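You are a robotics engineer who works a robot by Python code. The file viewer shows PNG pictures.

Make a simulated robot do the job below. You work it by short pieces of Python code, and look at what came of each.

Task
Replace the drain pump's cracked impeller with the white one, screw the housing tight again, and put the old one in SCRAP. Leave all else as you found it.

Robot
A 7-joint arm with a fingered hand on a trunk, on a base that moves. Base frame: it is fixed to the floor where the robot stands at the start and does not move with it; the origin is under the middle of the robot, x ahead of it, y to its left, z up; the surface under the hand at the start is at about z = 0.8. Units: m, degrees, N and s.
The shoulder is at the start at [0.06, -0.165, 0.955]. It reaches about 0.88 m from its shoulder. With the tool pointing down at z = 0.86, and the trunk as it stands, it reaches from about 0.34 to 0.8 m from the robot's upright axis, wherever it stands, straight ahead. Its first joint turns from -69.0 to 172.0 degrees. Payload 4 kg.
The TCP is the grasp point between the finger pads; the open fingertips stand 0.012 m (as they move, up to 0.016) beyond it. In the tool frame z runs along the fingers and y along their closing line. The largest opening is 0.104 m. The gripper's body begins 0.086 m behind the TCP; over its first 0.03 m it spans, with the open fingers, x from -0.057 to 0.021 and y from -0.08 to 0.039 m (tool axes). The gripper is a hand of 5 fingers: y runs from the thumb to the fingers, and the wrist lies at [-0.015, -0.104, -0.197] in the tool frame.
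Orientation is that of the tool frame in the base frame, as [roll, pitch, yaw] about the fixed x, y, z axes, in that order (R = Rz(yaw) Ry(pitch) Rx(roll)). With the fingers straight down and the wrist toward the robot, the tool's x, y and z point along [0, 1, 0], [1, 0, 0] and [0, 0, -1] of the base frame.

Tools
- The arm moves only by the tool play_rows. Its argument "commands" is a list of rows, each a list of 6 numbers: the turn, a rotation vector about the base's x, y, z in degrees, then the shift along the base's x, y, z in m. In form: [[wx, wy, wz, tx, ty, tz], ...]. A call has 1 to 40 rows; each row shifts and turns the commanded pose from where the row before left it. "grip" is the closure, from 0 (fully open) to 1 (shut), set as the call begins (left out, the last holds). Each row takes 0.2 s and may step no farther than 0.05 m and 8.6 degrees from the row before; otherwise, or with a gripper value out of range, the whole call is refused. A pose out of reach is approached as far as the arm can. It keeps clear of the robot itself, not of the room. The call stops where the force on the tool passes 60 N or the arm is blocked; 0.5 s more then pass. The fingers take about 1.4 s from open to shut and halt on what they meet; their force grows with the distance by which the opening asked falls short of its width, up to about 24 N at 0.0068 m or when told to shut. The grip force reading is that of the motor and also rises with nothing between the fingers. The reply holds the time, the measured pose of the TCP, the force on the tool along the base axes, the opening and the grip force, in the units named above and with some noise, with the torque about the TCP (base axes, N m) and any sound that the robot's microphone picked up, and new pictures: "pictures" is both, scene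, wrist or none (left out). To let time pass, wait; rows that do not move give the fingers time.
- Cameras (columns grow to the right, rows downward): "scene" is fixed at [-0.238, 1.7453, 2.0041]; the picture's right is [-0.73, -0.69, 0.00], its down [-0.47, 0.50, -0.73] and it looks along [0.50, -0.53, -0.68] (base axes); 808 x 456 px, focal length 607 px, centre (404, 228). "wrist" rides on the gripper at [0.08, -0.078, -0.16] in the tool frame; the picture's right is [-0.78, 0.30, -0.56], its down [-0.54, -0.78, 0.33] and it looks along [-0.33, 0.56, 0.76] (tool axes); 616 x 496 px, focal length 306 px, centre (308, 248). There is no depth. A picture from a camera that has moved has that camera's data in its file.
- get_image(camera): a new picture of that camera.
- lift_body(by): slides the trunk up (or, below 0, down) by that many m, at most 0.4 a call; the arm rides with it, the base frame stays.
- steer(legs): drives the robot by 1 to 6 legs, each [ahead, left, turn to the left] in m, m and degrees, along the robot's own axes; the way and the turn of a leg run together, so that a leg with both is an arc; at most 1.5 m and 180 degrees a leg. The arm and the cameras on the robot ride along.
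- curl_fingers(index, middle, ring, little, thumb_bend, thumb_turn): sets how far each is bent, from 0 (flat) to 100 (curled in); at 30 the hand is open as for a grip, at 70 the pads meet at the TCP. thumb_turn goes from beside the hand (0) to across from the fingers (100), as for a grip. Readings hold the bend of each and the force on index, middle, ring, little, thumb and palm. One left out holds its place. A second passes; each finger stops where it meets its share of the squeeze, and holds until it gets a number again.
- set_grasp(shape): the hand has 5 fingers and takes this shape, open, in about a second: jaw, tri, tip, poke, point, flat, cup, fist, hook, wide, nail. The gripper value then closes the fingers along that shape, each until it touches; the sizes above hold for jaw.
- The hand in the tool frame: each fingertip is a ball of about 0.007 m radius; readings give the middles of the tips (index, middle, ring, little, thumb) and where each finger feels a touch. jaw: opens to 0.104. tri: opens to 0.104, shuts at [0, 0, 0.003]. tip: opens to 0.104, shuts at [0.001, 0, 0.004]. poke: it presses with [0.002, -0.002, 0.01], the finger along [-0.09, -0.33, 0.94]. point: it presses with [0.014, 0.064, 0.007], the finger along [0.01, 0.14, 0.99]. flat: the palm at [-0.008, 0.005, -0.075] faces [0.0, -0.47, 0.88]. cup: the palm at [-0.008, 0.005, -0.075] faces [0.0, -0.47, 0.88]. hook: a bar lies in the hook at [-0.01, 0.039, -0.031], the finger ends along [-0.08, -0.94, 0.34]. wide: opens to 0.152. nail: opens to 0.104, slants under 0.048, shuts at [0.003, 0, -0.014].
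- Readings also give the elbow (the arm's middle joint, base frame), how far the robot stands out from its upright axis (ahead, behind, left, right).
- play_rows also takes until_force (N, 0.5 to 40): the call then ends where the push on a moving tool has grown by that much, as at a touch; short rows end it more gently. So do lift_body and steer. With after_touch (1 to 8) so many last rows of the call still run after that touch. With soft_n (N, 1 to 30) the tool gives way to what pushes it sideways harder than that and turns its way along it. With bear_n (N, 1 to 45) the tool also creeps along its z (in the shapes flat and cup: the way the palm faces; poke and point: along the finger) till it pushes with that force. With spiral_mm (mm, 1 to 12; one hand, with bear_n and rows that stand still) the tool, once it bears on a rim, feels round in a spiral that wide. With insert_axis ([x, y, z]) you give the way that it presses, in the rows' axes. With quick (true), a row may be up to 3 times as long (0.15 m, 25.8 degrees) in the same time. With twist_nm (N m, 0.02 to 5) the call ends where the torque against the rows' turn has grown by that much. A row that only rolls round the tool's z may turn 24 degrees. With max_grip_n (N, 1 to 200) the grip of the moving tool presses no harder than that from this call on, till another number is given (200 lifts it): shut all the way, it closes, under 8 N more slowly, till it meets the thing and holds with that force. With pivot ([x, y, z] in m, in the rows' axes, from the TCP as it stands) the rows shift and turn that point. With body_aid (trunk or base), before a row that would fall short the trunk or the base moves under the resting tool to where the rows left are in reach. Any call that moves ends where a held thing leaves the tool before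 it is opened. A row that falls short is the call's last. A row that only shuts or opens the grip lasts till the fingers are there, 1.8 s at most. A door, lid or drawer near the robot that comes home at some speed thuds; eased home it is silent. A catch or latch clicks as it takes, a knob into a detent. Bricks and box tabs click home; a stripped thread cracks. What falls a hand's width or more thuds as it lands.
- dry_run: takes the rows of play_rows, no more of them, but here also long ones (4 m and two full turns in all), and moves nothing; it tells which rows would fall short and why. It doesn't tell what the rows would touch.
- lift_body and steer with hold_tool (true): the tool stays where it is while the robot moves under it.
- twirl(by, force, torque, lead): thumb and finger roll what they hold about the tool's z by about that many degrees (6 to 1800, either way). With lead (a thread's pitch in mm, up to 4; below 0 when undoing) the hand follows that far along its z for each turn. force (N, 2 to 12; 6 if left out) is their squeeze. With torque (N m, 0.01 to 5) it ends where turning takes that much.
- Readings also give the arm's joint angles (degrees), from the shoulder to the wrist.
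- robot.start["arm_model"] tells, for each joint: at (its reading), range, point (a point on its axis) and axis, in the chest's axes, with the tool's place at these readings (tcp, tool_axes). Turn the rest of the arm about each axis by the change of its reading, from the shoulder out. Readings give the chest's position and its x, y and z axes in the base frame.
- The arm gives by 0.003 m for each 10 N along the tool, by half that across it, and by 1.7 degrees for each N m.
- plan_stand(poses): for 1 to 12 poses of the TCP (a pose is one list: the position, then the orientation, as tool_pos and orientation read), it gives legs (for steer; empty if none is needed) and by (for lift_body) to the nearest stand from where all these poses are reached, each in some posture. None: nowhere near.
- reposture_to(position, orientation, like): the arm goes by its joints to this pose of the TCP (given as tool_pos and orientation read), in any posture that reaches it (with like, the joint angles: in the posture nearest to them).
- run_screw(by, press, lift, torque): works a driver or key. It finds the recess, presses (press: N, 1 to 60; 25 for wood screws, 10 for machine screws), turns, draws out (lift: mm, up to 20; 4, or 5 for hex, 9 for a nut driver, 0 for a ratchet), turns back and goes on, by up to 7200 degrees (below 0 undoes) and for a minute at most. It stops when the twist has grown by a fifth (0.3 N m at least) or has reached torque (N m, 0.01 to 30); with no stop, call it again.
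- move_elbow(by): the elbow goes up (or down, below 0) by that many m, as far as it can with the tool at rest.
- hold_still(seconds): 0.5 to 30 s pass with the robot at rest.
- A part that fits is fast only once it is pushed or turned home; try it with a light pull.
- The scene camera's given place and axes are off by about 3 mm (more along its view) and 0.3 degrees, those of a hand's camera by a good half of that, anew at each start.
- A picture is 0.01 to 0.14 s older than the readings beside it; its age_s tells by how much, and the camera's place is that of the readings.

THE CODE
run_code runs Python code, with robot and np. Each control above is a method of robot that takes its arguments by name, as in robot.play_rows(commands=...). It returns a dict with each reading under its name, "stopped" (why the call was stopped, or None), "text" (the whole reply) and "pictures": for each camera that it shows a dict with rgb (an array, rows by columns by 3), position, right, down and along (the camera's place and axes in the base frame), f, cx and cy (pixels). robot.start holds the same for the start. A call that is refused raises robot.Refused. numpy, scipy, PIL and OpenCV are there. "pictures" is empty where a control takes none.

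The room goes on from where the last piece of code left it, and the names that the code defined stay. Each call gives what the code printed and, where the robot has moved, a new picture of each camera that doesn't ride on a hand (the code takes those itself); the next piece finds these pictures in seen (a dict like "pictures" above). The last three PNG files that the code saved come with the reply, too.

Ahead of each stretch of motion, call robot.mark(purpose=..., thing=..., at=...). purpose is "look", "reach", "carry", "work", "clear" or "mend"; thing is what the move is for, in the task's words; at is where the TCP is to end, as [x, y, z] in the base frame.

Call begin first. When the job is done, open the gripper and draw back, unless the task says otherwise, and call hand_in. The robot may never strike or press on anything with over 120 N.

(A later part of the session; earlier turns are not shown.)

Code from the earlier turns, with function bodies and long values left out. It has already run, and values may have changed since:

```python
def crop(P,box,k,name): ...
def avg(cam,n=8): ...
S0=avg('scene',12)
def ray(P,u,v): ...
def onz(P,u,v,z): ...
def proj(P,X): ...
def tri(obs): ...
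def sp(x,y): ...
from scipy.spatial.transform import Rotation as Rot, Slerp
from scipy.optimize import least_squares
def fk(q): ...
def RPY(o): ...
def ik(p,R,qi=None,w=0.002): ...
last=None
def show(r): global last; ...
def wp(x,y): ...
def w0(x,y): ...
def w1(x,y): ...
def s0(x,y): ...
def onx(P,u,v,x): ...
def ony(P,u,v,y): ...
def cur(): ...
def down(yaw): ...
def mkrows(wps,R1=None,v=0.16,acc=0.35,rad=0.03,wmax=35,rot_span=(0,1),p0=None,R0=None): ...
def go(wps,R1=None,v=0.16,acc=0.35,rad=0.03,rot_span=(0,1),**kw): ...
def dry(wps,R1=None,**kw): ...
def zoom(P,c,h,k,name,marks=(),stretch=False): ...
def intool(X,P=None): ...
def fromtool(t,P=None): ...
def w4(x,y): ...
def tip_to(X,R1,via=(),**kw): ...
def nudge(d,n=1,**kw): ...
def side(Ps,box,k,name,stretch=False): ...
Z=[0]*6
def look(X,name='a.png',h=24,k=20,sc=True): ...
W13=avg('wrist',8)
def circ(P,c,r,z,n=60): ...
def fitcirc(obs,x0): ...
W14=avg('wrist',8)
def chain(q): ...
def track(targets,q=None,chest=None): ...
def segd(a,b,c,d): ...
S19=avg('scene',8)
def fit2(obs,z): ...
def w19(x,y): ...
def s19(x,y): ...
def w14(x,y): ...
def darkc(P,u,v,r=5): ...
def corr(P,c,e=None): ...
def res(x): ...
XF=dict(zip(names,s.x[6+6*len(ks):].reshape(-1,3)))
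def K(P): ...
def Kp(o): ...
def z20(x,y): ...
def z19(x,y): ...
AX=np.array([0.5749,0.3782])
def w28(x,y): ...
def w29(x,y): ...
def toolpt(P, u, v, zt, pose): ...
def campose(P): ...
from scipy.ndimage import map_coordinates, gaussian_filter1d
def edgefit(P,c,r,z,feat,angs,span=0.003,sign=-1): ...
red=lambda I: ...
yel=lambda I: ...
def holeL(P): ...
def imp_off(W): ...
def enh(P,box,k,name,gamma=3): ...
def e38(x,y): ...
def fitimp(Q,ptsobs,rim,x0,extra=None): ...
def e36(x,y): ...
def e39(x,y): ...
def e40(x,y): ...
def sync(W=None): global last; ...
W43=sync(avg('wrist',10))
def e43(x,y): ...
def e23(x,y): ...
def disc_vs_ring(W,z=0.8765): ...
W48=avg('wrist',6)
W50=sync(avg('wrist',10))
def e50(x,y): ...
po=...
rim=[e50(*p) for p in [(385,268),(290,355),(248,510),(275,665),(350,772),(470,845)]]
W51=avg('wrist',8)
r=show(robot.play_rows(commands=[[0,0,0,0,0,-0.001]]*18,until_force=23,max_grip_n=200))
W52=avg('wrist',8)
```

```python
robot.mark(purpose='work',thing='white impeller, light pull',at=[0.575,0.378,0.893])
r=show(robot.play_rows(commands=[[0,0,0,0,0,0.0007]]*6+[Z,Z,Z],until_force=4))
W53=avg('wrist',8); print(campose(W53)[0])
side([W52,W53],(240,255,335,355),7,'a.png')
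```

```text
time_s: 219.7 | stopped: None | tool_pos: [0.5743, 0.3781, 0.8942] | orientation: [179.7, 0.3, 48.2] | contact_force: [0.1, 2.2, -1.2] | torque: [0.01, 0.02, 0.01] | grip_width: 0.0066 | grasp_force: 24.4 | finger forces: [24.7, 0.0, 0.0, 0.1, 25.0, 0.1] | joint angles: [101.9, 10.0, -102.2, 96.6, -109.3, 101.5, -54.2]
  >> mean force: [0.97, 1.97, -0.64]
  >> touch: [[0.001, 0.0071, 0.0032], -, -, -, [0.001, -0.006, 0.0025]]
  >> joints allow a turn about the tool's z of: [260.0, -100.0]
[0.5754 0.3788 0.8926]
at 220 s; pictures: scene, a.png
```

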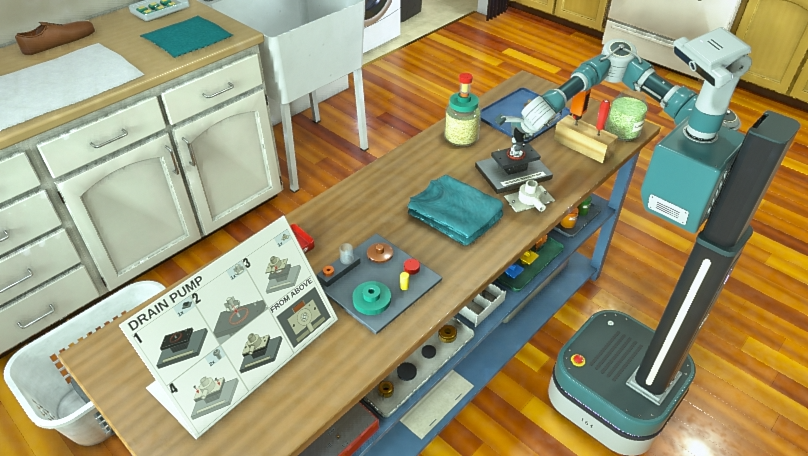

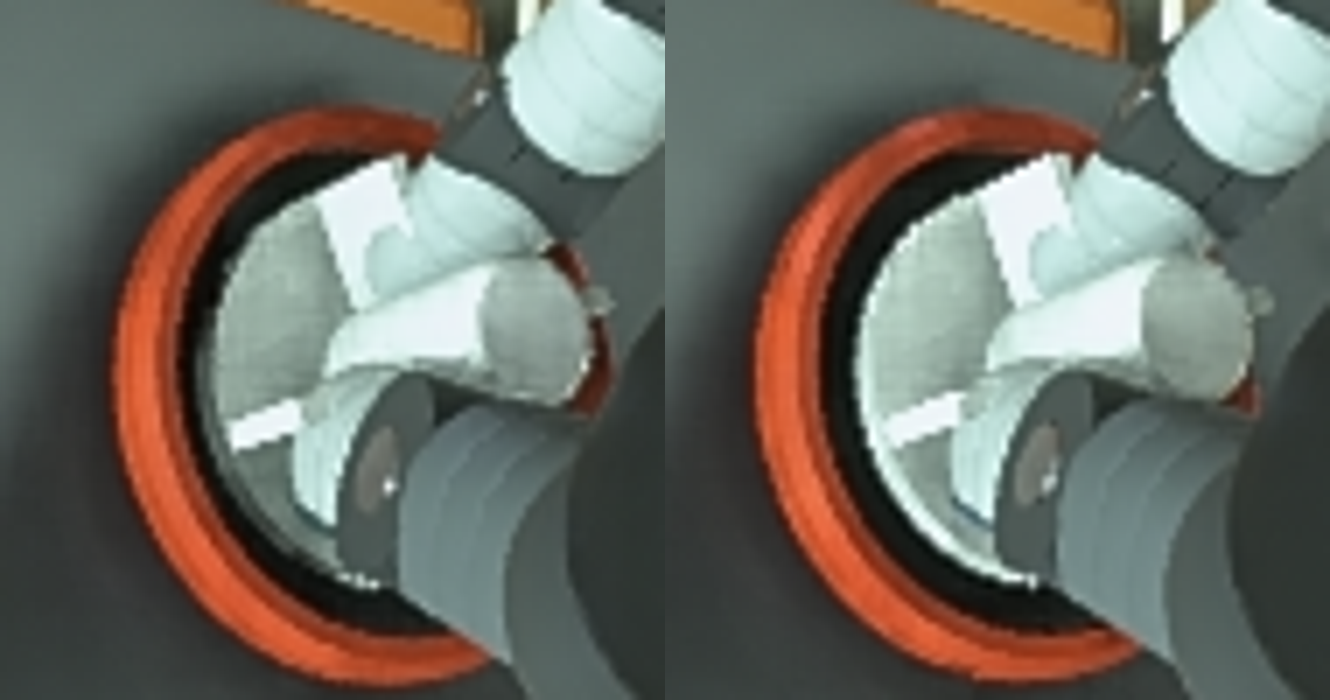

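```python
robot.mark(purpose='work',thing='white impeller seated on the shaft',at=[0.575,0.378,0.890])
rows=[[0,0,a,0.0001,0.0001,0] for a in [3,5,6.5,6.5,6.5,6.5,6.5,6.5,5,3]]
print(robot.dry_run(commands=rows)['text'].split('\n')[0])
r=show(robot.play_rows(commands=rows+[Z,Z],max_grip_n=16))
W54=avg('wrist',6); print(campose(W54)[0])
r=show(robot.play_rows(commands=[[0,0,0,0,0,-0.001]]*14,until_force=14))
W55=avg('wrist',8); print(campose(W55)[0])
side([W54,W55],(240,255,335,355),7,'a.png')
```

```text
every row is in reach
time_s: 222.6 | stopped: None | tool_pos: [0.5767, 0.3765, 0.8956] | orientation: [179.8, 0.9, 103.2] | contact_force: [-1.5, -6.4, 0.7] | torque: [-0.01, 0.01, 0.02] | grip_width: 0.008 | grasp_force: 15.9 | finger forces: [16.4, 0.0, 0.1, 0.0, 18.0, 0.0] | joint angles: [102.9, 26.3, -103.6, 109.9, -119.3, 68.8, -101.3]
  >> mean force: [-3.19, -5.13, -0.07]
  >> touch: [[0.0034, 0.0057, 0.0044], -, -, -, [0.0064, -0.007, 0.0022]]
  >> joints allow a turn about the tool's z of: [320.0, -40.0]
[0.5774 0.376  0.894 ]
time_s: 225.6 | stopped: stopped in row 12: the force on the tool changed by as much as was asked; the commanded pose now lies on the row's line, as far along as the tool got | tool_pos: [0.5742, 0.3794, 0.8908] | orientation: [179.6, 0.6, 103.3] | contact_force: [-4.9, -2.7, 1.9] | torque: [0.03, 0.06, -0.01] | grip_width: 0.0078 | grasp_force: 16.1 | finger forces: [17.7, 0.0, 0.0, 0.1, 23.3, 0.0] | joint angles: [102.5, 26.3, -103.6, 109.9, -119.6, 68.5, -101.1]
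  >> touch: [[0.0027, 0.0071, 0.0033], -, -, -, [0.0047, -0.0097, 0.0034]]
  >> joints allow a turn about the tool's z of: [320.0, -40.0]
  >> stopped in row 12: the force on the tool changed by as much as was asked; the commanded pose now lies on the row's line, as far along as the tool got
[0.5751 0.3785 0.8895]
at 226 s; pictures: scene, a.png
```

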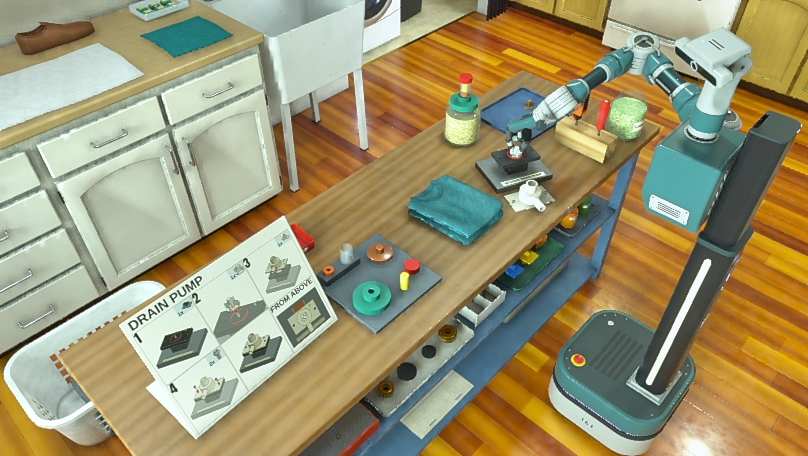

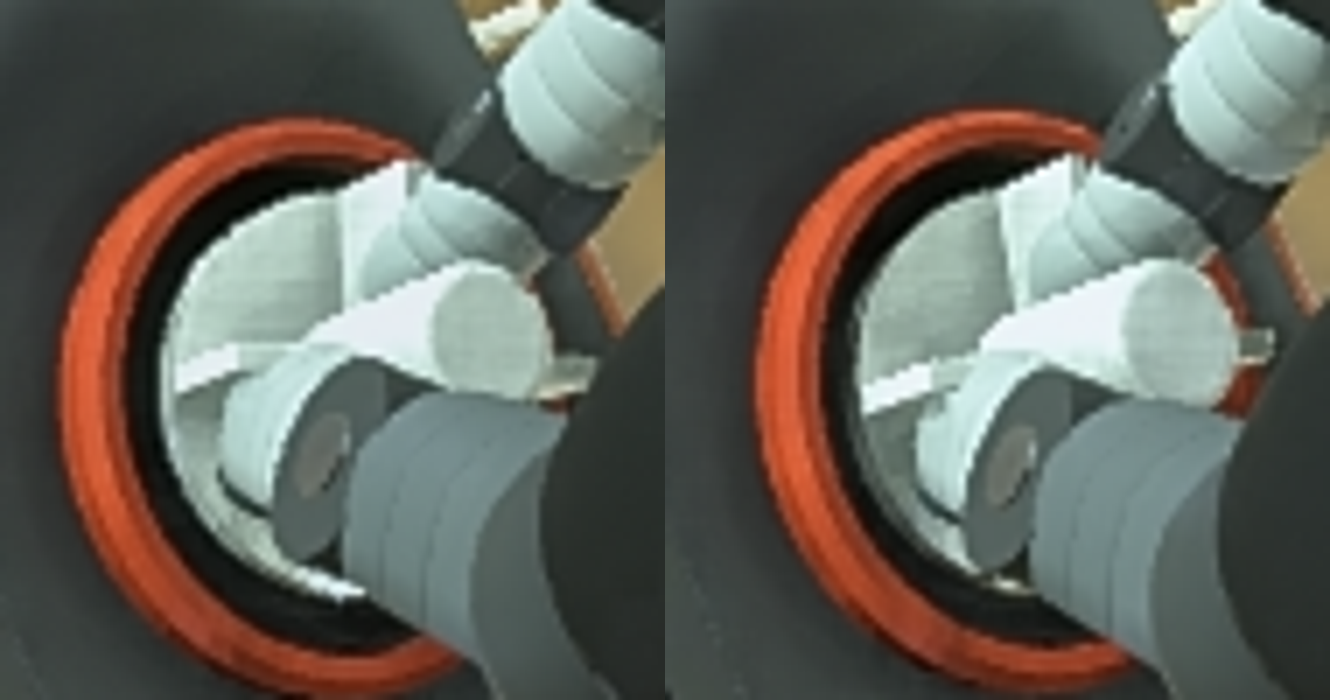

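```python
robot.mark(purpose='clear',thing='white impeller',at=[0.565,0.385,0.935])
show(robot.play_rows(commands=[Z],grip=0.68,max_grip_n=200))
sync(); p,R=cur()
go([[p[0]-0.002,p[1]-0.001,0.922],[0.566,0.385,0.937]],down(97),v=0.07,rad=0.01,rot_span=(0.6,1))
W56=sync(avg('wrist',10)); S56=avg('scene',8)
enh(W56,(225,275,315,365),11,'a.png',2.0)
side([S19,S56],(470,130,560,200),8,'b.png')
print('ring',edgefit(W56,AX,0.0277,0.876,red,np.arange(40,240,4))[0],holeL(W56))
```

```text
time_s: 228.2 | stopped: None | tool_pos: [0.5733, 0.3778, 0.8918] | orientation: [179.9, 0.3, 103.4] | contact_force: [-1.9, -1.1, 3.4] | torque: [0.01, -0.04, -0.03] | grip_width: 0.0332 | grasp_force: 0.1 | finger forces: [3.8, 0.0, 0.0, 0.0, 0.0, 0.0] | joint angles: [102.6, 26.5, -103.4, 110.3, -119.3, 68.4, -101.2]
  >> mean force: [-0.57, 0.08, 1.81]
  >> touch: [[0.0028, 0.0242, 0.0103], -, -, -, -]
  >> joints allow a turn about the tool's z of: [320.0, -40.0]
time_s: 229.7 | stopped: None | tool_pos: [0.567, 0.3842, 0.9348] | orientation: [-180.0, 0.1, 96.8] | contact_force: [-0.8, -0.1, -0.2] | torque: [-0.03, 0.03, 0.01] | grip_width: 0.0353 | grasp_force: 0.1 | finger forces: [0.0, 0.0, 0.0, 0.0, 0.0, 0.0] | joint angles: [106.9, 24.3, -100.2, 110.0, -113.9, 75.6, -96.0]
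  >> joints allow a turn about the tool's z of: [310.0, -50.0]
ring [0.5736 0.3806 0.0271] [0.5982 0.4301 0.873 ]
at 230 s; pictures: scene, a.png, b.png
```

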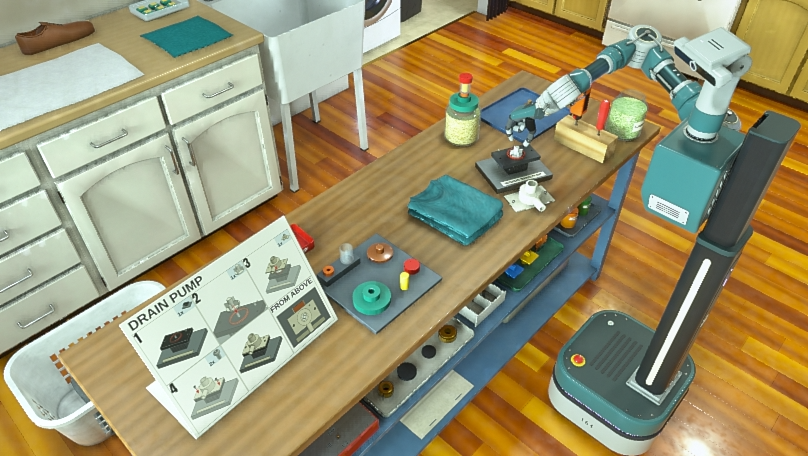

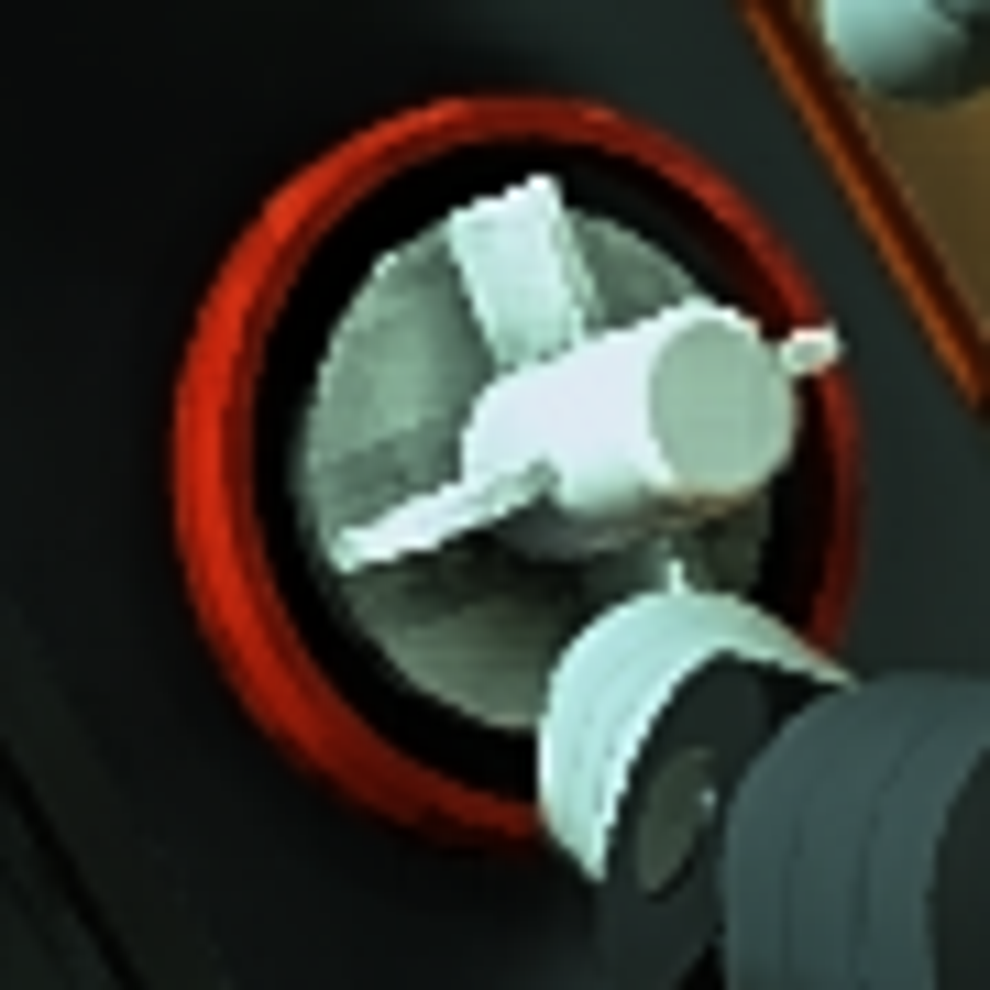

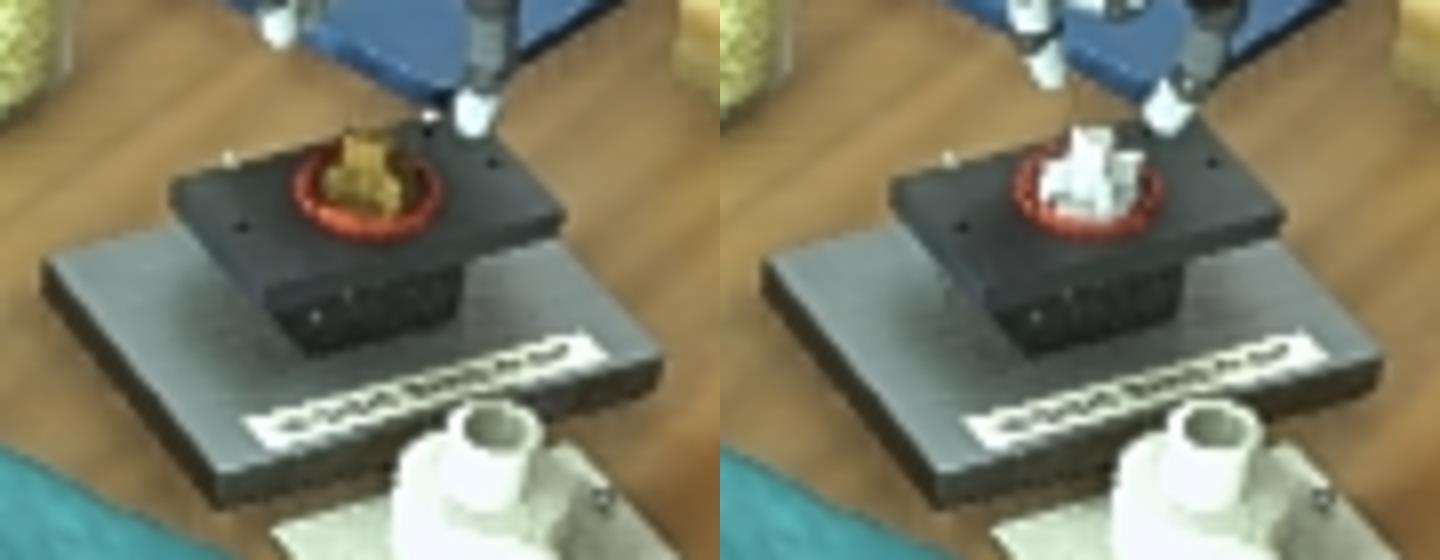

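```python
def e56(x,y): return np.array([225+x/11,275+y/11])
po=[([0,0,0.027],e56(722,405)),([0.019,0,0.0155],e56(545,180)),([0,-0.019,0.0155],e56(836,342)),([0,0.019,0.0025],e56(340,552)),([0.019,0,0.0025],e56(455,218))]
rim=[e56(*p) for p in [(440,222),(340,320),(298,470),(335,610),(430,700),(530,730),(600,212),(690,280),(772,540)]]
_=fitimp(K(W56),po,rim,[*AX,0.875,0,0,0.9])
HC=np.array([0.4622,0.4498])
robot.mark(purpose='reach',thing='pump housing',at=[0.462,0.452,0.852])
r=show(robot.set_grasp(shape='tri')); print(r['fingertips'])
go([[0.49,0.436,0.937],[HC[0],HC[1]+0.002,0.925],[HC[0],HC[1]+0.002,0.885]],down(89),v=0.14,grip=0.42)
W57=sync(avg('wrist',8)); print(last['fingertips'])
za=zoom(K(W57),proj(K(W57),[*HC,0.825]),110,4,'a.png',marks=[[*HC,0.861]])
```

```text
mouth [0.5757 0.3784 0.8724] axis [-0.0167  0.0018  0.9999] tilt 1.0 spin 54.7 hub top [0.5753 0.3785 0.8994] res [-0.1 -0.  -0.3 -0.   0.6 -0.2 -0.8  0.5  0.5 -0.1 -0.  -0.3  0.5  0.8
  0.1 -0.3  0.4 -0.2  0.7]
time_s: 230.6 | stopped: None | tool_pos: [0.567, 0.3843, 0.9346] | orientation: [-180.0, 0.0, 96.8] | contact_force: [-0.1, 0.1, -1.3] | torque: [-0.02, 0.01, 0.02] | grip_width: 0.0965 | grasp_force: 0.1 | finger forces: [0.0, 0.0, 0.1, 0.1, 0.0, 0.0] | joint angles: [106.9, 24.3, -100.2, 109.9, -113.8, 75.6, -96.0]
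[[0.0084, 0.0579, 0.0033], [-0.0089, 0.0548, 0.0038], [-0.0251, -0.0066, -0.0552], [-0.0357, -0.0083, -0.0615], [-0.0002, -0.059, 0.0022]]
time_s: 232.9 | stopped: None | tool_pos: [0.4622, 0.4539, 0.8872] | orientation: [179.8, 0.1, 88.7] | contact_force: [0.1, 0.3, -0.4] | torque: [-0.01, -0.02, 0.03] | grip_width: 0.0605 | grasp_force: 0.1 | finger forces: [0.0, 0.1, 0.1, 0.0, 0.0, 0.0] | joint angles: [104.4, 7.9, -101.9, 118.1, -116.6, 89.0, -66.0]
  >> joints allow a turn about the tool's z of: [330.0, -80.0]
[[0.0085, 0.0376, 0.0041], [-0.0088, 0.037, 0.0045], [-0.0252, -0.0066, -0.0558], [-0.0367, -0.0094, -0.062], [-0.0003, -0.0377, 0.0031]]
a.png origin (154, 214) k 4
at 233 s; pictures: scene, a.png
```

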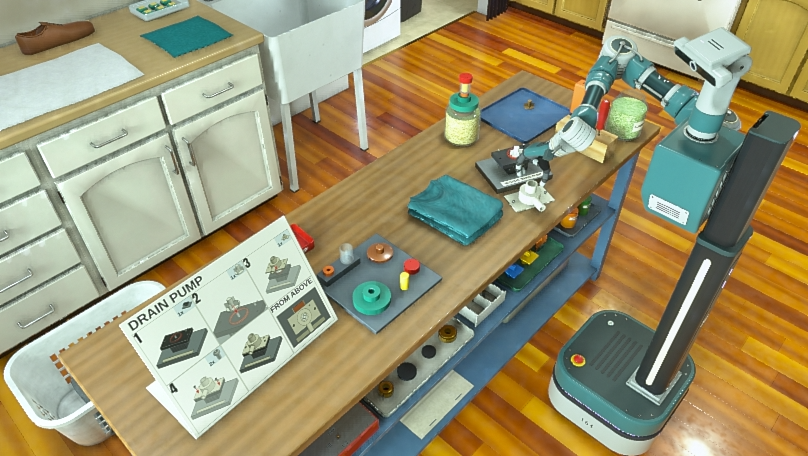

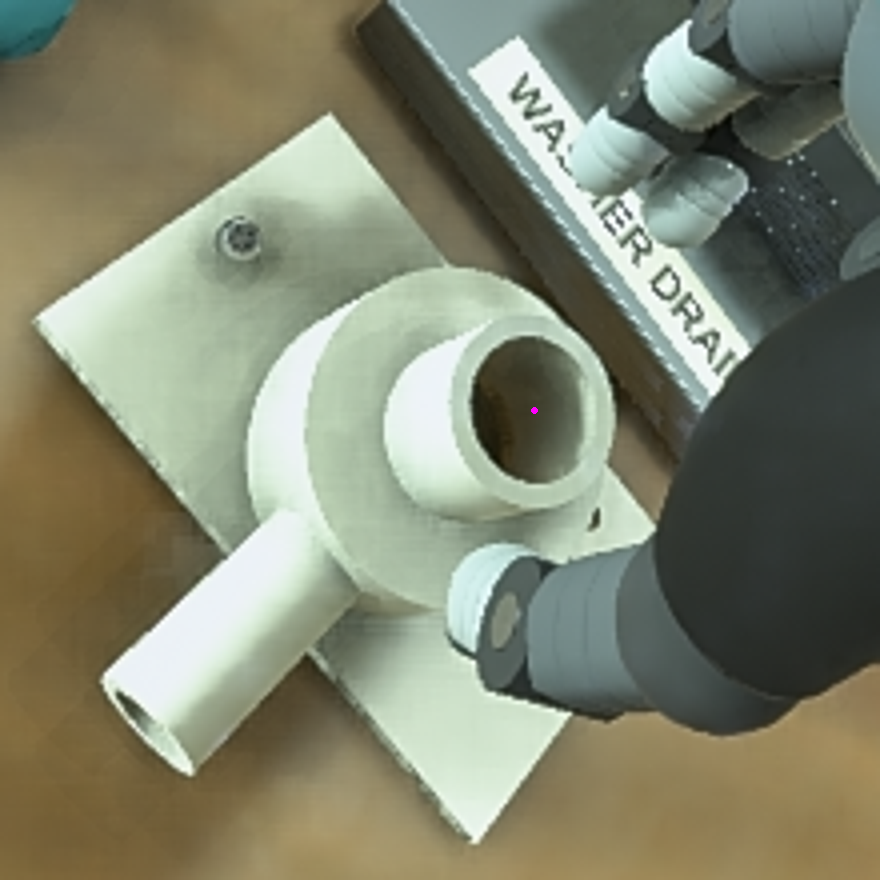

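```python
go([[HC[0],HC[1],0.87],[HC[0],HC[1],0.8535]],down(89),v=0.05)
sync(); print(cur()[0])
show(robot.play_rows(commands=[Z]*7,grip=1.0)); print(last['fingertips'])
W58=sync(avg('wrist',8)); print(cur()[0])
za=zoom(K(W58),(264,325),110,4,'a.png')
```

```text
time_s: 234.4 | stopped: None | tool_pos: [0.4595, 0.4499, 0.8526] | orientation: [-179.9, 0.1, 89.3] | contact_force: [-0.4, -1.0, 0.5] | torque: [0.02, -0.01, 0.02] | grip_width: 0.0605 | grasp_force: 0.0 | finger forces: [0.0, 0.0, 0.0, 0.1, 0.1, 0.0] | joint angles: [101.3, 7.5, -105.7, 119.0, -121.3, 87.6, -63.6]
  >> joints allow a turn about the tool's z of: [270.0, -70.0]
[0.4594 0.4501 0.8531]
time_s: 237.4 | stopped: None | tool_pos: [0.46, 0.45, 0.8527] | orientation: [179.9, 0.1, 89.3] | contact_force: [0.5, 0.4, 0.1] | torque: [0.01, 0.0, 0.03] | grip_width: 0.0219 | grasp_force: 23.7 | finger forces: [11.0, 11.8, 0.0, 0.0, 22.1, 0.0] | joint angles: [101.3, 7.5, -105.7, 119.0, -121.4, 87.5, -63.6]
  >> mean force: [0.01, 0.0, 0.01]
  >> touch: [[0.0059, 0.0123, 0.0039], [-0.0094, 0.0137, 0.0042], -, -, [0.0002, -0.0181, 0.0031]]
  >> joints allow a turn about the tool's z of: [270.0, -70.0]
[[0.0086, 0.0175, 0.0046], [-0.0088, 0.0186, 0.0035], [-0.0262, -0.0053, -0.0643], [-0.0373, -0.0067, -0.0698], [-0.0005, -0.0235, 0.0032]]
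[0.4598 0.4502 0.8531]
a.png origin (154, 215) k 4
at 237 s; pictures: scene, a.png
```

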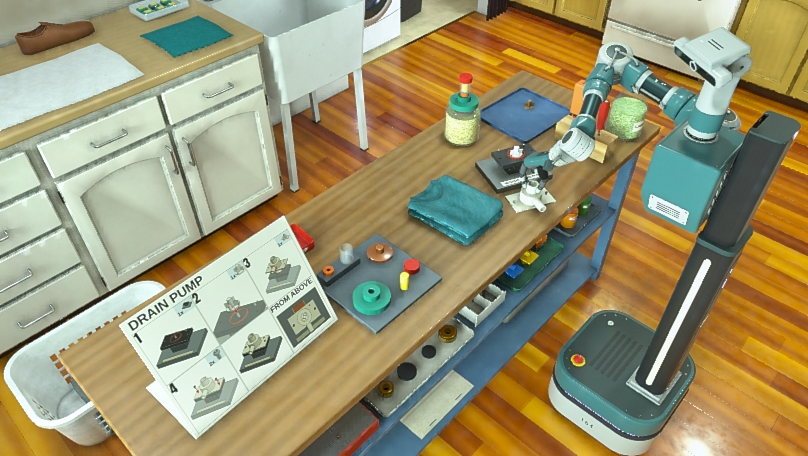

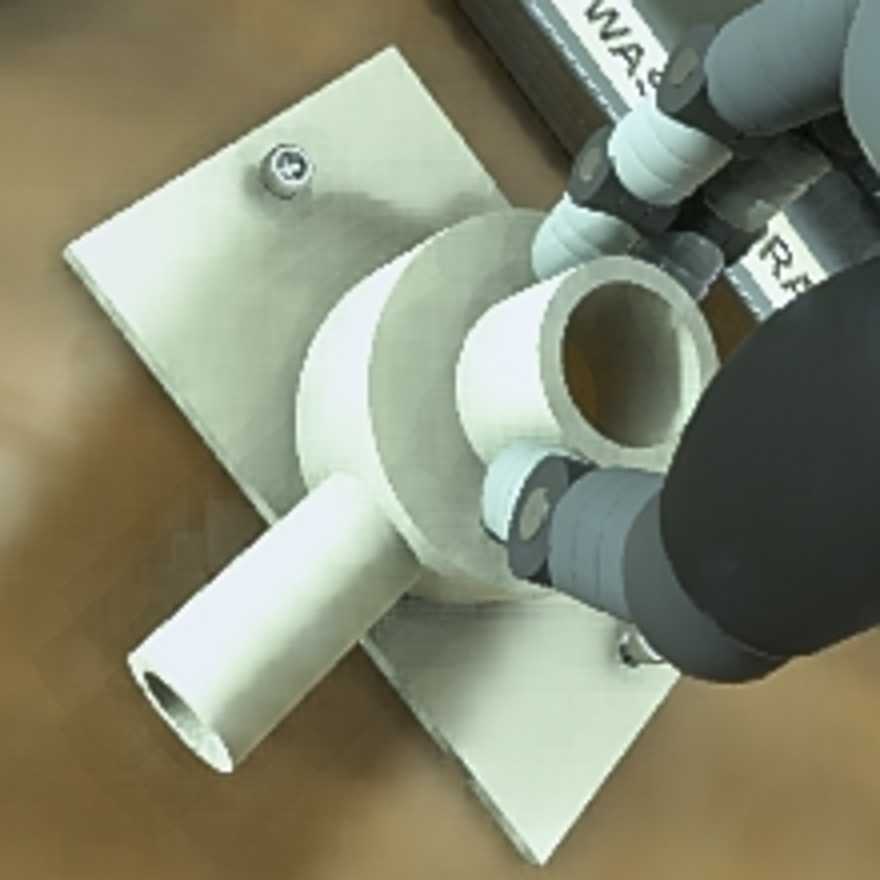

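```python
z58=za
def hpose(obs,z):
    BL,FL,FR=[onz(*o,z)[:2] for o in obs]
    c=(BL+FR)/2; d=FL-FR; print('centre',c,'angle',np.degrees(np.arctan2(d[1],d[0])).round(2),'len',np.linalg.norm(d).round(4),'wid',np.linalg.norm(BL-FL).round(4)); return c,np.degrees(np.arctan2(d[1],d[0]))
c58,a58=hpose([z58(393,45),z58(64,250),z58(541,862)],0.802)
Q=K(W57); _=hpose([(Q,154+x/4,214+y/4) for x,y in [(330,113),(34,320),(476,841)]],0.802)
Q=K(W14); c14,a14=hpose([(Q,150+x/3,220+y/3) for x,y in [(307,10),(55,168),(428,632)]],0.802+0.0757-0.001)
p,R=cur(); T=p[:2]+(AX-c58)+0; print('T',T, 'by W14',p[:2]+(c14-c58))
T=p[:2]+(0.5*(AX+c14)-c58)
yaw=89.3+(65.6-a58); print(yaw)
robot.mark(purpose='carry',thing='pump housing onto the pump',at=[float(T[0]),float(T[1]),0.929])
go([[p[0],p[1],0.983],[*T,0.983],[*T,0.946]],down(yaw),v=0.1,acc=0.2,rad=0.018,rot_span=(0.3,0.85))
W59=sync(avg('wrist',10)); S59=avg('scene',8); print(cur()[0],cur()[1].as_euler('xyz',degrees=True))
za=zoom(K(W59),(254,335),120,4,'a.png')
side([S0,S59],(490,125,550,180),12,'b.png')
```

```text
centre [0.4596 0.4497] angle 65.2 len 0.1343 wid 0.0777
centre [0.4636 0.4492] angle 66.72 len 0.1335 wid 0.0772
centre [0.5756 0.3777] angle 65.8 len 0.1349 wid 0.0781
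T [0.5751 0.3787] by W14 [0.5758 0.3782]
89.69522686696276
time_s: 241.2 | stopped: None | tool_pos: [0.5756, 0.3792, 0.9445] | orientation: [179.7, -0.3, 89.6] | contact_force: [0.3, -0.7, -0.9] | torque: [-0.03, 0.02, 0.03] | grip_width: 0.0213 | grasp_force: 24.1 | finger forces: [11.2, 12.7, 0.0, 0.0, 23.2, 0.0] | joint angles: [106.9, 23.4, -99.0, 108.1, -113.6, 80.2, -91.3]
  >> touch: [[0.0061, 0.0132, 0.004], [-0.0089, 0.0137, 0.004], -, -, [-0.0005, -0.0179, 0.0035]]
  >> joints allow a turn about the tool's z of: [300.0, -60.0]
[0.5754 0.3783 0.9456] [179.8336  -0.4728  89.6618]
a.png origin (134, 215) k 4
at 241 s; pictures: scene, a.png, b.png
```

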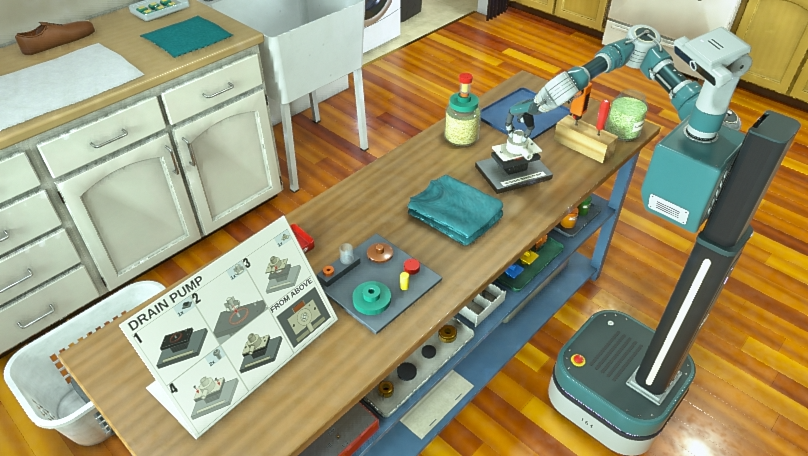

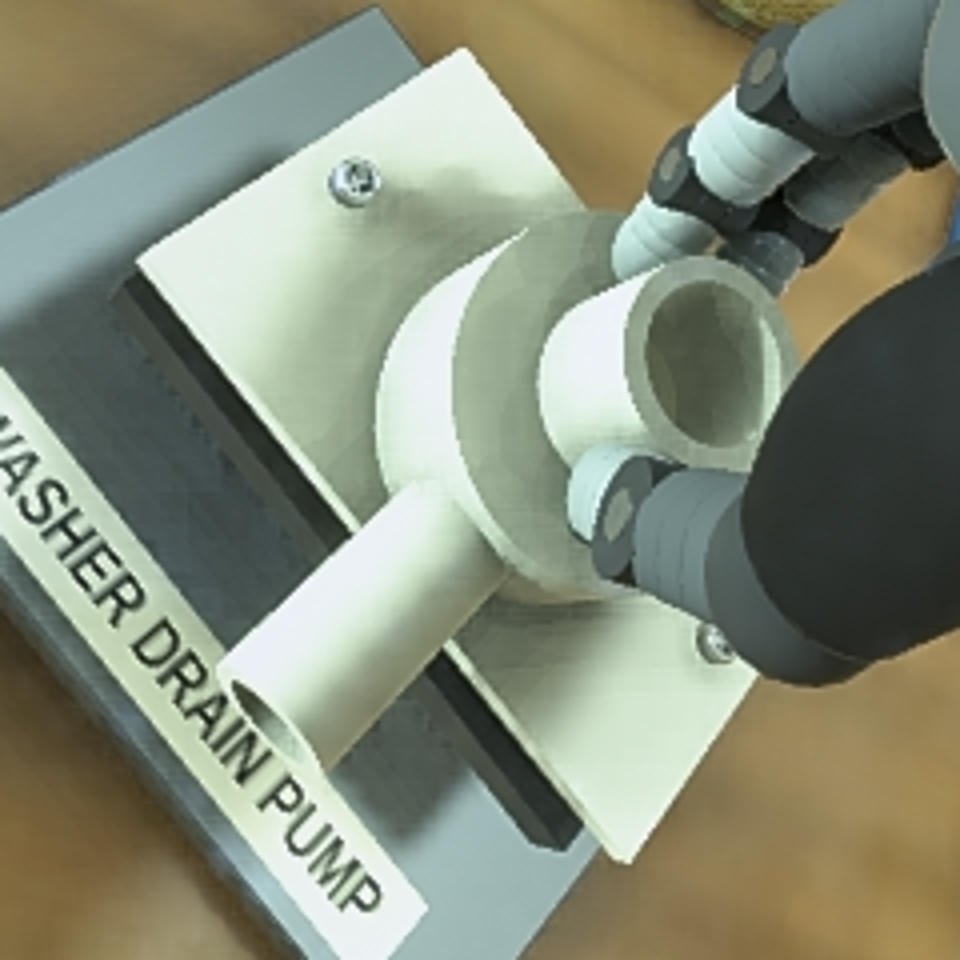

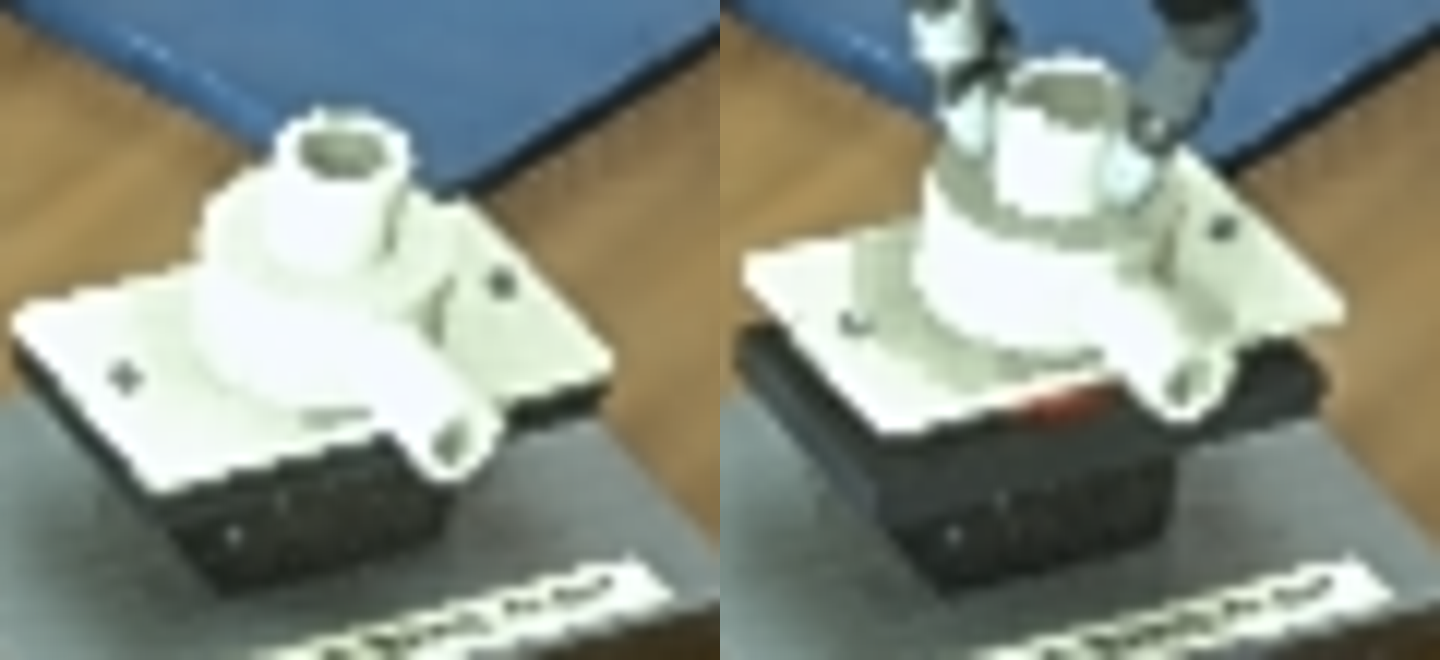

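```python
def rectfit(P,c,ang,hl,hw,z,segs,span=0.003,free=False):
    # segs: (side, t0, t1, sign); sides: F,B (long edges), L,R (short); sign of the brightness step going outward
    Q=K(P); img=P['rgb'].astype(float).mean(2); x=np.array([c[0],c[1],np.radians(ang)])
    for it in range(3):
        a=np.array([np.cos(x[2]),np.sin(x[2])]); b=np.array([a[1],-a[0]]); E=[]
        for side,t0,t1,sg in segs:
            n,t,h={'F':(-b,a,hw),'B':(b,a,hw),'L':(a,b,hl),'R':(-a,b,hl)}[side]
            for s in np.linspace(t0,t1,14):
                rr=np.linspace(h-span,h+span,61); X=x[:2]+s*t+rr[:,None]*n
                uv=proj(Q,np.c_[X,np.full(61,z)]); v=map_coordinates(img,[uv[:,1]-.5,uv[:,0]-.5],order=1)
                E.append((side,X[np.argmax(sg*gaussian_filter1d(v,3,order=1))]))
        def f(y):
            a=np.array([np.cos(y[2]),np.sin(y[2])]); b=np.array([a[1],-a[0]])
            D={'F':(-b,hw),'B':(b,hw),'L':(a,hl),'R':(-a,hl)}
            return np.array([((X-y[:2])@D[s][0]-D[s][1])*1000 for s,X in E])
        s=least_squares(f,x,x_scale=[.001,.001,.01],loss='cauchy',f_scale=0.4); x=s.x
    return x[:2],round(np.degrees(x[2]),2),np.median(s.fun.reshape(len(segs),-1),1).round(2)
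FS=[('L',-0.034,0.034,-1),('B',0.04,0.063,-1),('F',0.025,0.063,-1),('F',-0.063,-0.03,-1),('R',-0.034,-0.008,-1)]
lc=np.mean([XF[k][:2] for k in('lab1','lab2','lab3','lab4')],0)
LS=[('L',-0.007,0.007,-1),('R',-0.007,0.007,-1),('F',-0.07,0.07,-1),('B',0.02,0.07,-1),('B',-0.07,-0.03,-1)]
def hoff(W,zf):
    f=rectfit(W,AX,65.6,0.0672,0.0388,zf,FS); l=rectfit(W,lc,65.6,0.0755,0.009,0.8195,LS)
    print('flange',f,'label',l); return np.r_[f[0]-l[0],f[1]-l[1]]
ref=hoff(W14,0.8765); ref13=hoff(W13,0.8765)
zf=lambda W: 0.802+campose(W)[0][2]-0.8531-0.0012
now=hoff(W59,zf(W59)); print(ref,ref13,now,'diff',(now-ref)*[1000,1000,1],(now-ref13)*[1000,1000,1])
print(rectfit(W58,HC,65.6,0.0672,0.0388,0.802-0.0012,FS))
```

```text
flange (array([0.5745, 0.3784]), np.float64(65.03), array([0.11, 1.49, 0.06, 0.01, 1.59])) label (array([0.521 , 0.4033]), np.float64(65.23), array([-0.09, -0.11,  0.19,  0.1 ,  0.12]))
flange (array([0.5738, 0.3797]), np.float64(65.13), array([0.2 , 0.9 , 0.15, 0.01, 0.8 ])) label (array([0.5195, 0.4049]), np.float64(65.28), array([-0.29, -0.26,  0.2 ,  0.12,  0.1 ]))
flange (array([0.5744, 0.3789]), np.float64(66.05), array([0.2 , 1.04, 0.11, 0.04, 1.45])) label (array([0.5197, 0.4035]), np.float64(65.3), array([-0.  , -0.1 ,  0.25,  0.09,  0.11]))
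[ 0.0534 -0.0248 -0.2   ] [ 0.0543 -0.0252 -0.15  ] [ 0.0547 -0.0247  0.75  ] diff [1.2954 0.1544 0.95  ] [0.3974 0.5562 0.9   ]
(array([0.4592, 0.4488]), np.float64(65.57), array([1.24, 1.28, 0.22, 0.01, 0.16]))
at 241 s; pictures: none, as the robot has not moved
```

```python
robot.mark(purpose='work',thing='pump housing onto its pin',at=[0.5748,0.378,0.929])
r=show(robot.play_rows(commands=[[0,0,-0.45,-0.0004,-0.0002,-0.0012]]*2+[[0,0,0,0,0,-0.0015]]*13,until_force=3))
W60=sync(avg('wrist',10)); S60=avg('scene',8); print(cur()[0],cur()[1].as_euler('xyz',degrees=True))
now=hoff(W60,zf(W60)); print('diff',(now-ref)*[1000,1000,1],(now-ref13)*[1000,1000,1])
side([W14,W60],(140,215,340,455),4,'a.png')
side([S0,S60],(490,125,550,180),12,'b.png')
```

```text
time_s: 244.7 | stopped: stopped in row 15: the force on the tool changed by as much as was asked; the commanded pose now lies on the row's line, as far along as the tool got | tool_pos: [0.5758, 0.3783, 0.9287] | orientation: [180.0, -0.3, 89.0] | contact_force: [-0.6, -0.2, -0.9] | torque: [-0.01, 0.03, 0.0] | grip_width: 0.0213 | grasp_force: 24.3 | finger forces: [9.0, 13.1, 0.0, 0.0, 23.1, 0.0] | joint angles: [105.4, 23.1, -100.1, 108.4, -115.3, 79.9, -89.6]
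  >> touch: [[0.0079, 0.0118, 0.0039], [-0.008, 0.0135, 0.0035], -, -, [0.0006, -0.0183, 0.0026]]
  >> joints allow a turn about the tool's z of: [300.0, -60.0]
  >> stopped in row 15: the force on the tool changed by as much as was asked; the commanded pose now lies on the row's line, as far along as the tool got
[0.5752 0.3787 0.9276] [-179.9757   -0.2278   88.9037]
flange (array([0.5746, 0.3787]), np.float64(65.23), array([0.19, 0.32, 1.18, 0.1 , 1.91])) label (array([0.52  , 0.4039]), np.float64(65.26), array([-0.51, -0.34,  0.2 ,  0.1 ,  0.1 ]))
diff [ 1.1859 -0.4297  0.17  ] [ 0.2879 -0.0279  0.12  ]
at 245 s; pictures: scene, a.png, b.png
```

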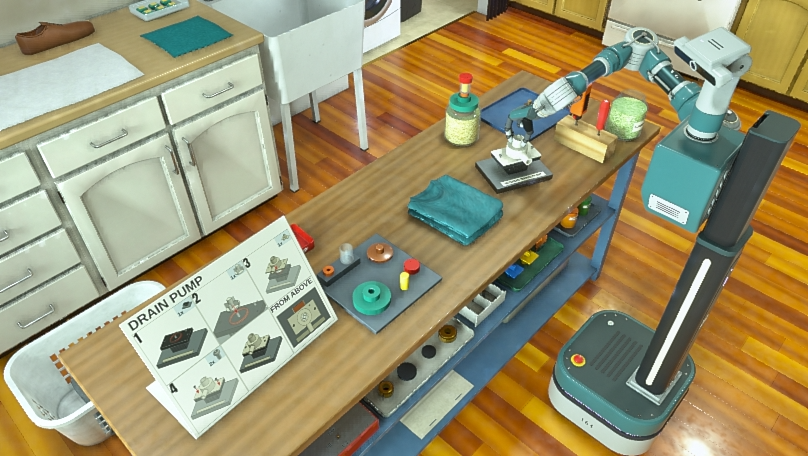

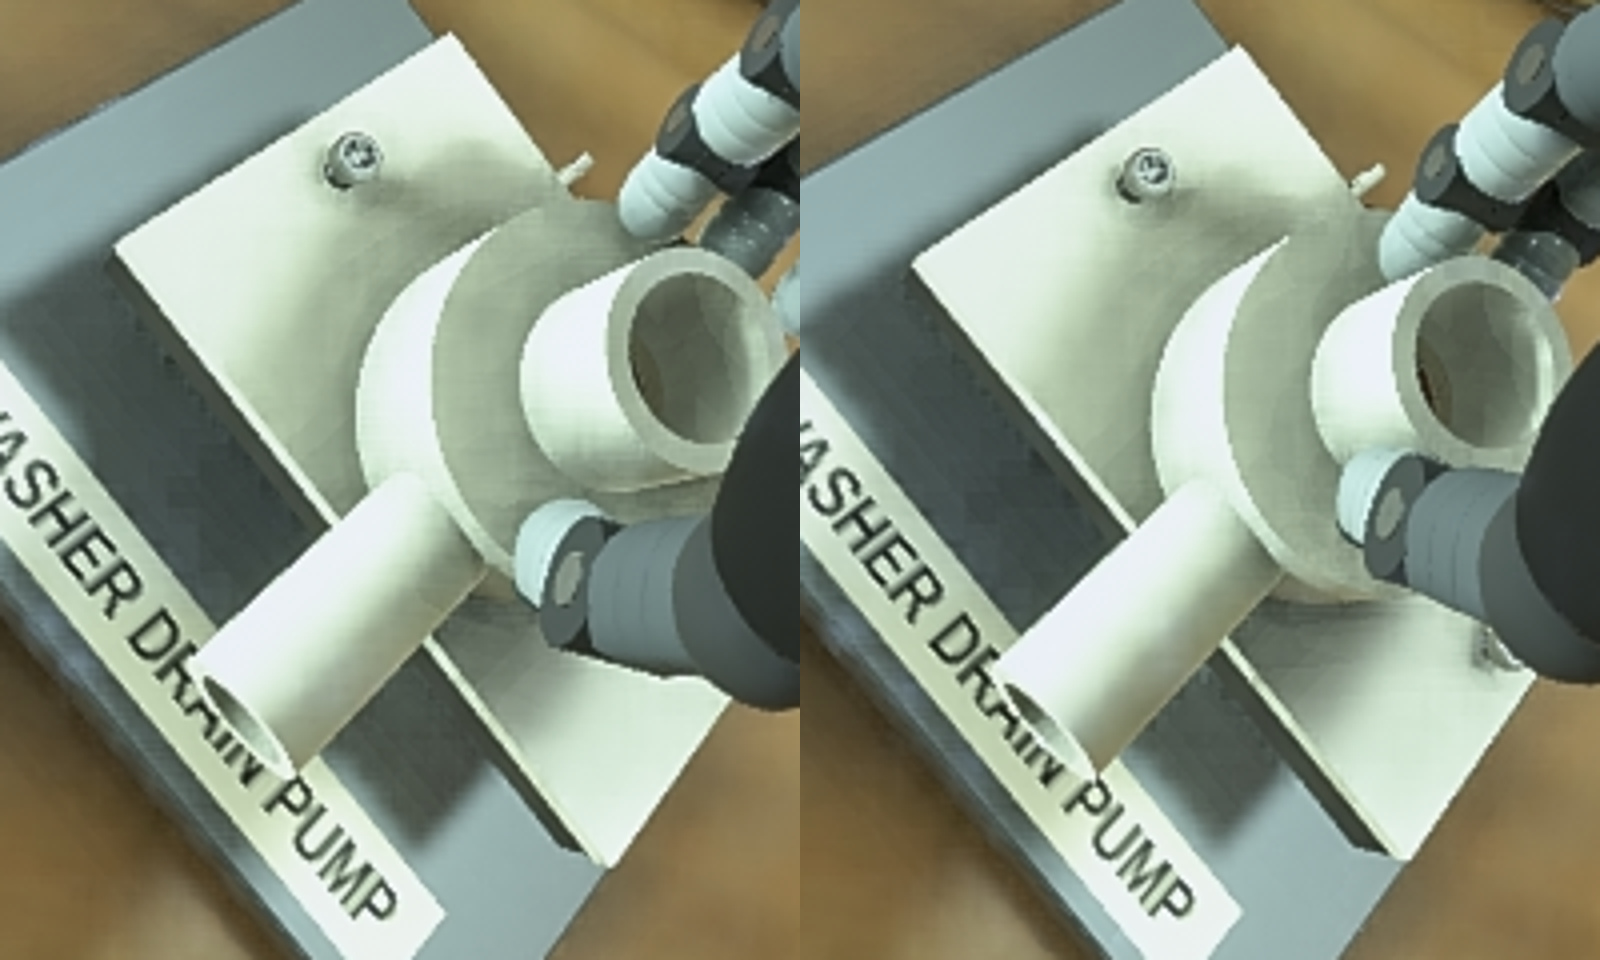

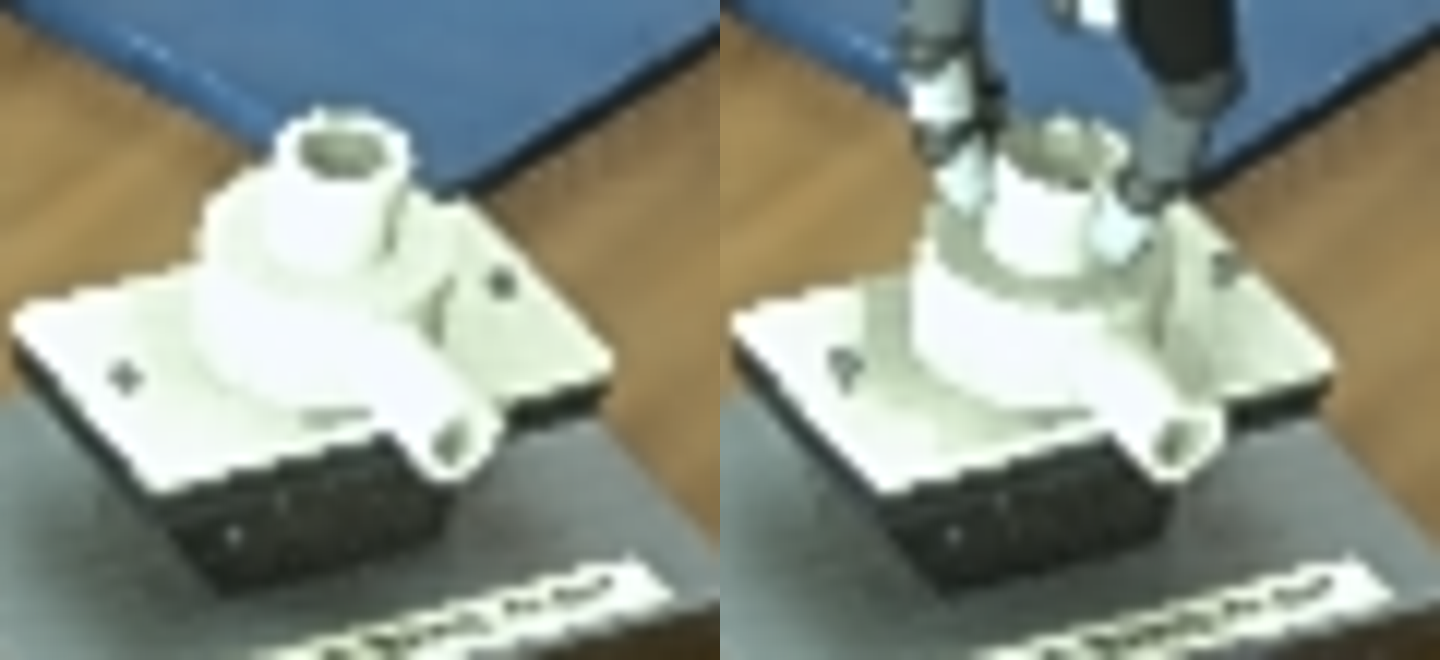

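```python
robot.mark(purpose='clear',thing='pump housing',at=[0.572,0.36,1.0])
show(robot.play_rows(commands=[Z],grip=0.42))
p,R=cur()
go([[p[0],p[1],0.975],[0.565,0.315,1.03]],down(89),v=0.15,rad=0.025)
W61=sync(avg('wrist',10)); S61=avg('scene',8)
crop(W61,(0,0,616,496),2,'w.png')
za=zoom(K(W61),proj(K(W61),[*AX,0.88]),80,6,'a.png')
zb=zoom(S61,(582,105),30,15,'b.png')
ch=np.array(last['chest position']); qn=np.array(last['joint angles'])
for phi in [20,30,40]:
    for yaw in [70,80,90]:
        R1=Rot.from_euler('x',phi,degrees=True)*down(yaw)
        tcp=np.array([0.531,0.058,0.905])-R1.apply([0.002,-0.002,0.003])
        q,P=track([([0.54,0.10,1.08],down(85)),(tcp+[0,-0.03,0.1],R1),(tcp,R1)])[-1]
        print(phi,yaw,q.round(0),'elbow',P[3].round(3),'wrist',P[5].round(3),'finger',R1.apply([-0.09,-0.33,0.94]).round(2))
```

```text
time_s: 246.5 | stopped: None | tool_pos: [0.5755, 0.3788, 0.9282] | orientation: [180.0, -0.3, 89.0] | contact_force: [0.0, 0.5, -0.2] | torque: [0.03, 0.03, 0.0] | grip_width: 0.061 | grasp_force: 0.1 | finger forces: [0.0, 0.1, 0.0, 0.0, 0.0, 0.0] | joint angles: [105.4, 23.0, -100.1, 108.4, -115.4, 79.9, -89.5]
  >> mean force: [0.18, -0.14, 0.03]
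  >> joints allow a turn about the tool's z of: [300.0, -60.0]
time_s: 248.3 | stopped: None | tool_pos: [0.5627, 0.3149, 1.0307] | orientation: [-180.0, 0.3, 89.0] | contact_force: [0.3, 0.1, -0.7] | torque: [0.02, 0.01, -0.04] | grip_width: 0.061 | grasp_force: 0.1 | finger forces: [0.0, 0.0, 0.0, 0.1, 0.1, 0.0] | joint angles: [114.6, 33.5, -93.1, 111.1, -103.6, 85.4, -100.9]
  >> joints allow a turn about the tool's z of: [310.0, -50.0]
a.png origin (90, 215) k 6
b.png origin (552, 75) k 15
20 70 [ 103.   83. -101.  120. -106.   60. -112.] elbow [ 0.161 -0.169  1.097] wrist [0.429 0.007 1.1  ] finger [-0.34  0.35 -0.87]
20 80 [ 102.   85. -101.  119. -102.   54. -125.] elbow [ 0.15  -0.171  1.093] wrist [ 0.427 -0.01   1.093] finger [-0.34  0.29 -0.89]
20 90 [ 101.   86. -101.  117.  -95.   48. -141.] elbow [ 0.143 -0.172  1.091] wrist [ 0.429 -0.026  1.087] finger [-0.33  0.24 -0.91]
30 70 [ 101.   86. -102.  117.  -96.   53. -118.] elbow [ 0.144 -0.172  1.091] wrist [ 0.429 -0.026  1.088] finger [-0.34  0.49 -0.8 ]
30 80 [ 100.   87. -102.  115.  -90.   46. -132.] elbow [ 0.135 -0.173  1.089] wrist [ 0.427 -0.041  1.079] finger [-0.34  0.44 -0.83]
30 90 [  99.   88. -102.  113.  -81.   41. -149.] elbow [ 0.13  -0.173  1.087] wrist [ 0.429 -0.057  1.07 ] finger [-0.33  0.39 -0.86]
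40 70 [  99.   88. -102.  113.  -84.   46. -125.] elbow [ 0.131 -0.173  1.088] wrist [ 0.429 -0.056  1.071] finger [-0.34  0.63 -0.7 ]
40 80 [  98.   89. -103.  112.  -76.   40. -142.] elbow [ 0.125 -0.173  1.086] wrist [ 0.427 -0.07   1.059] finger [-0.34  0.58 -0.74]
40 90 [  97.   89. -104.  109.  -64.   36. -162.] elbow [ 0.123 -0.174  1.085] wrist [ 0.429 -0.084  1.047] finger [-0.33  0.54 -0.78]
at 248 s; pictures: scene, w.png, a.png, b.png
```

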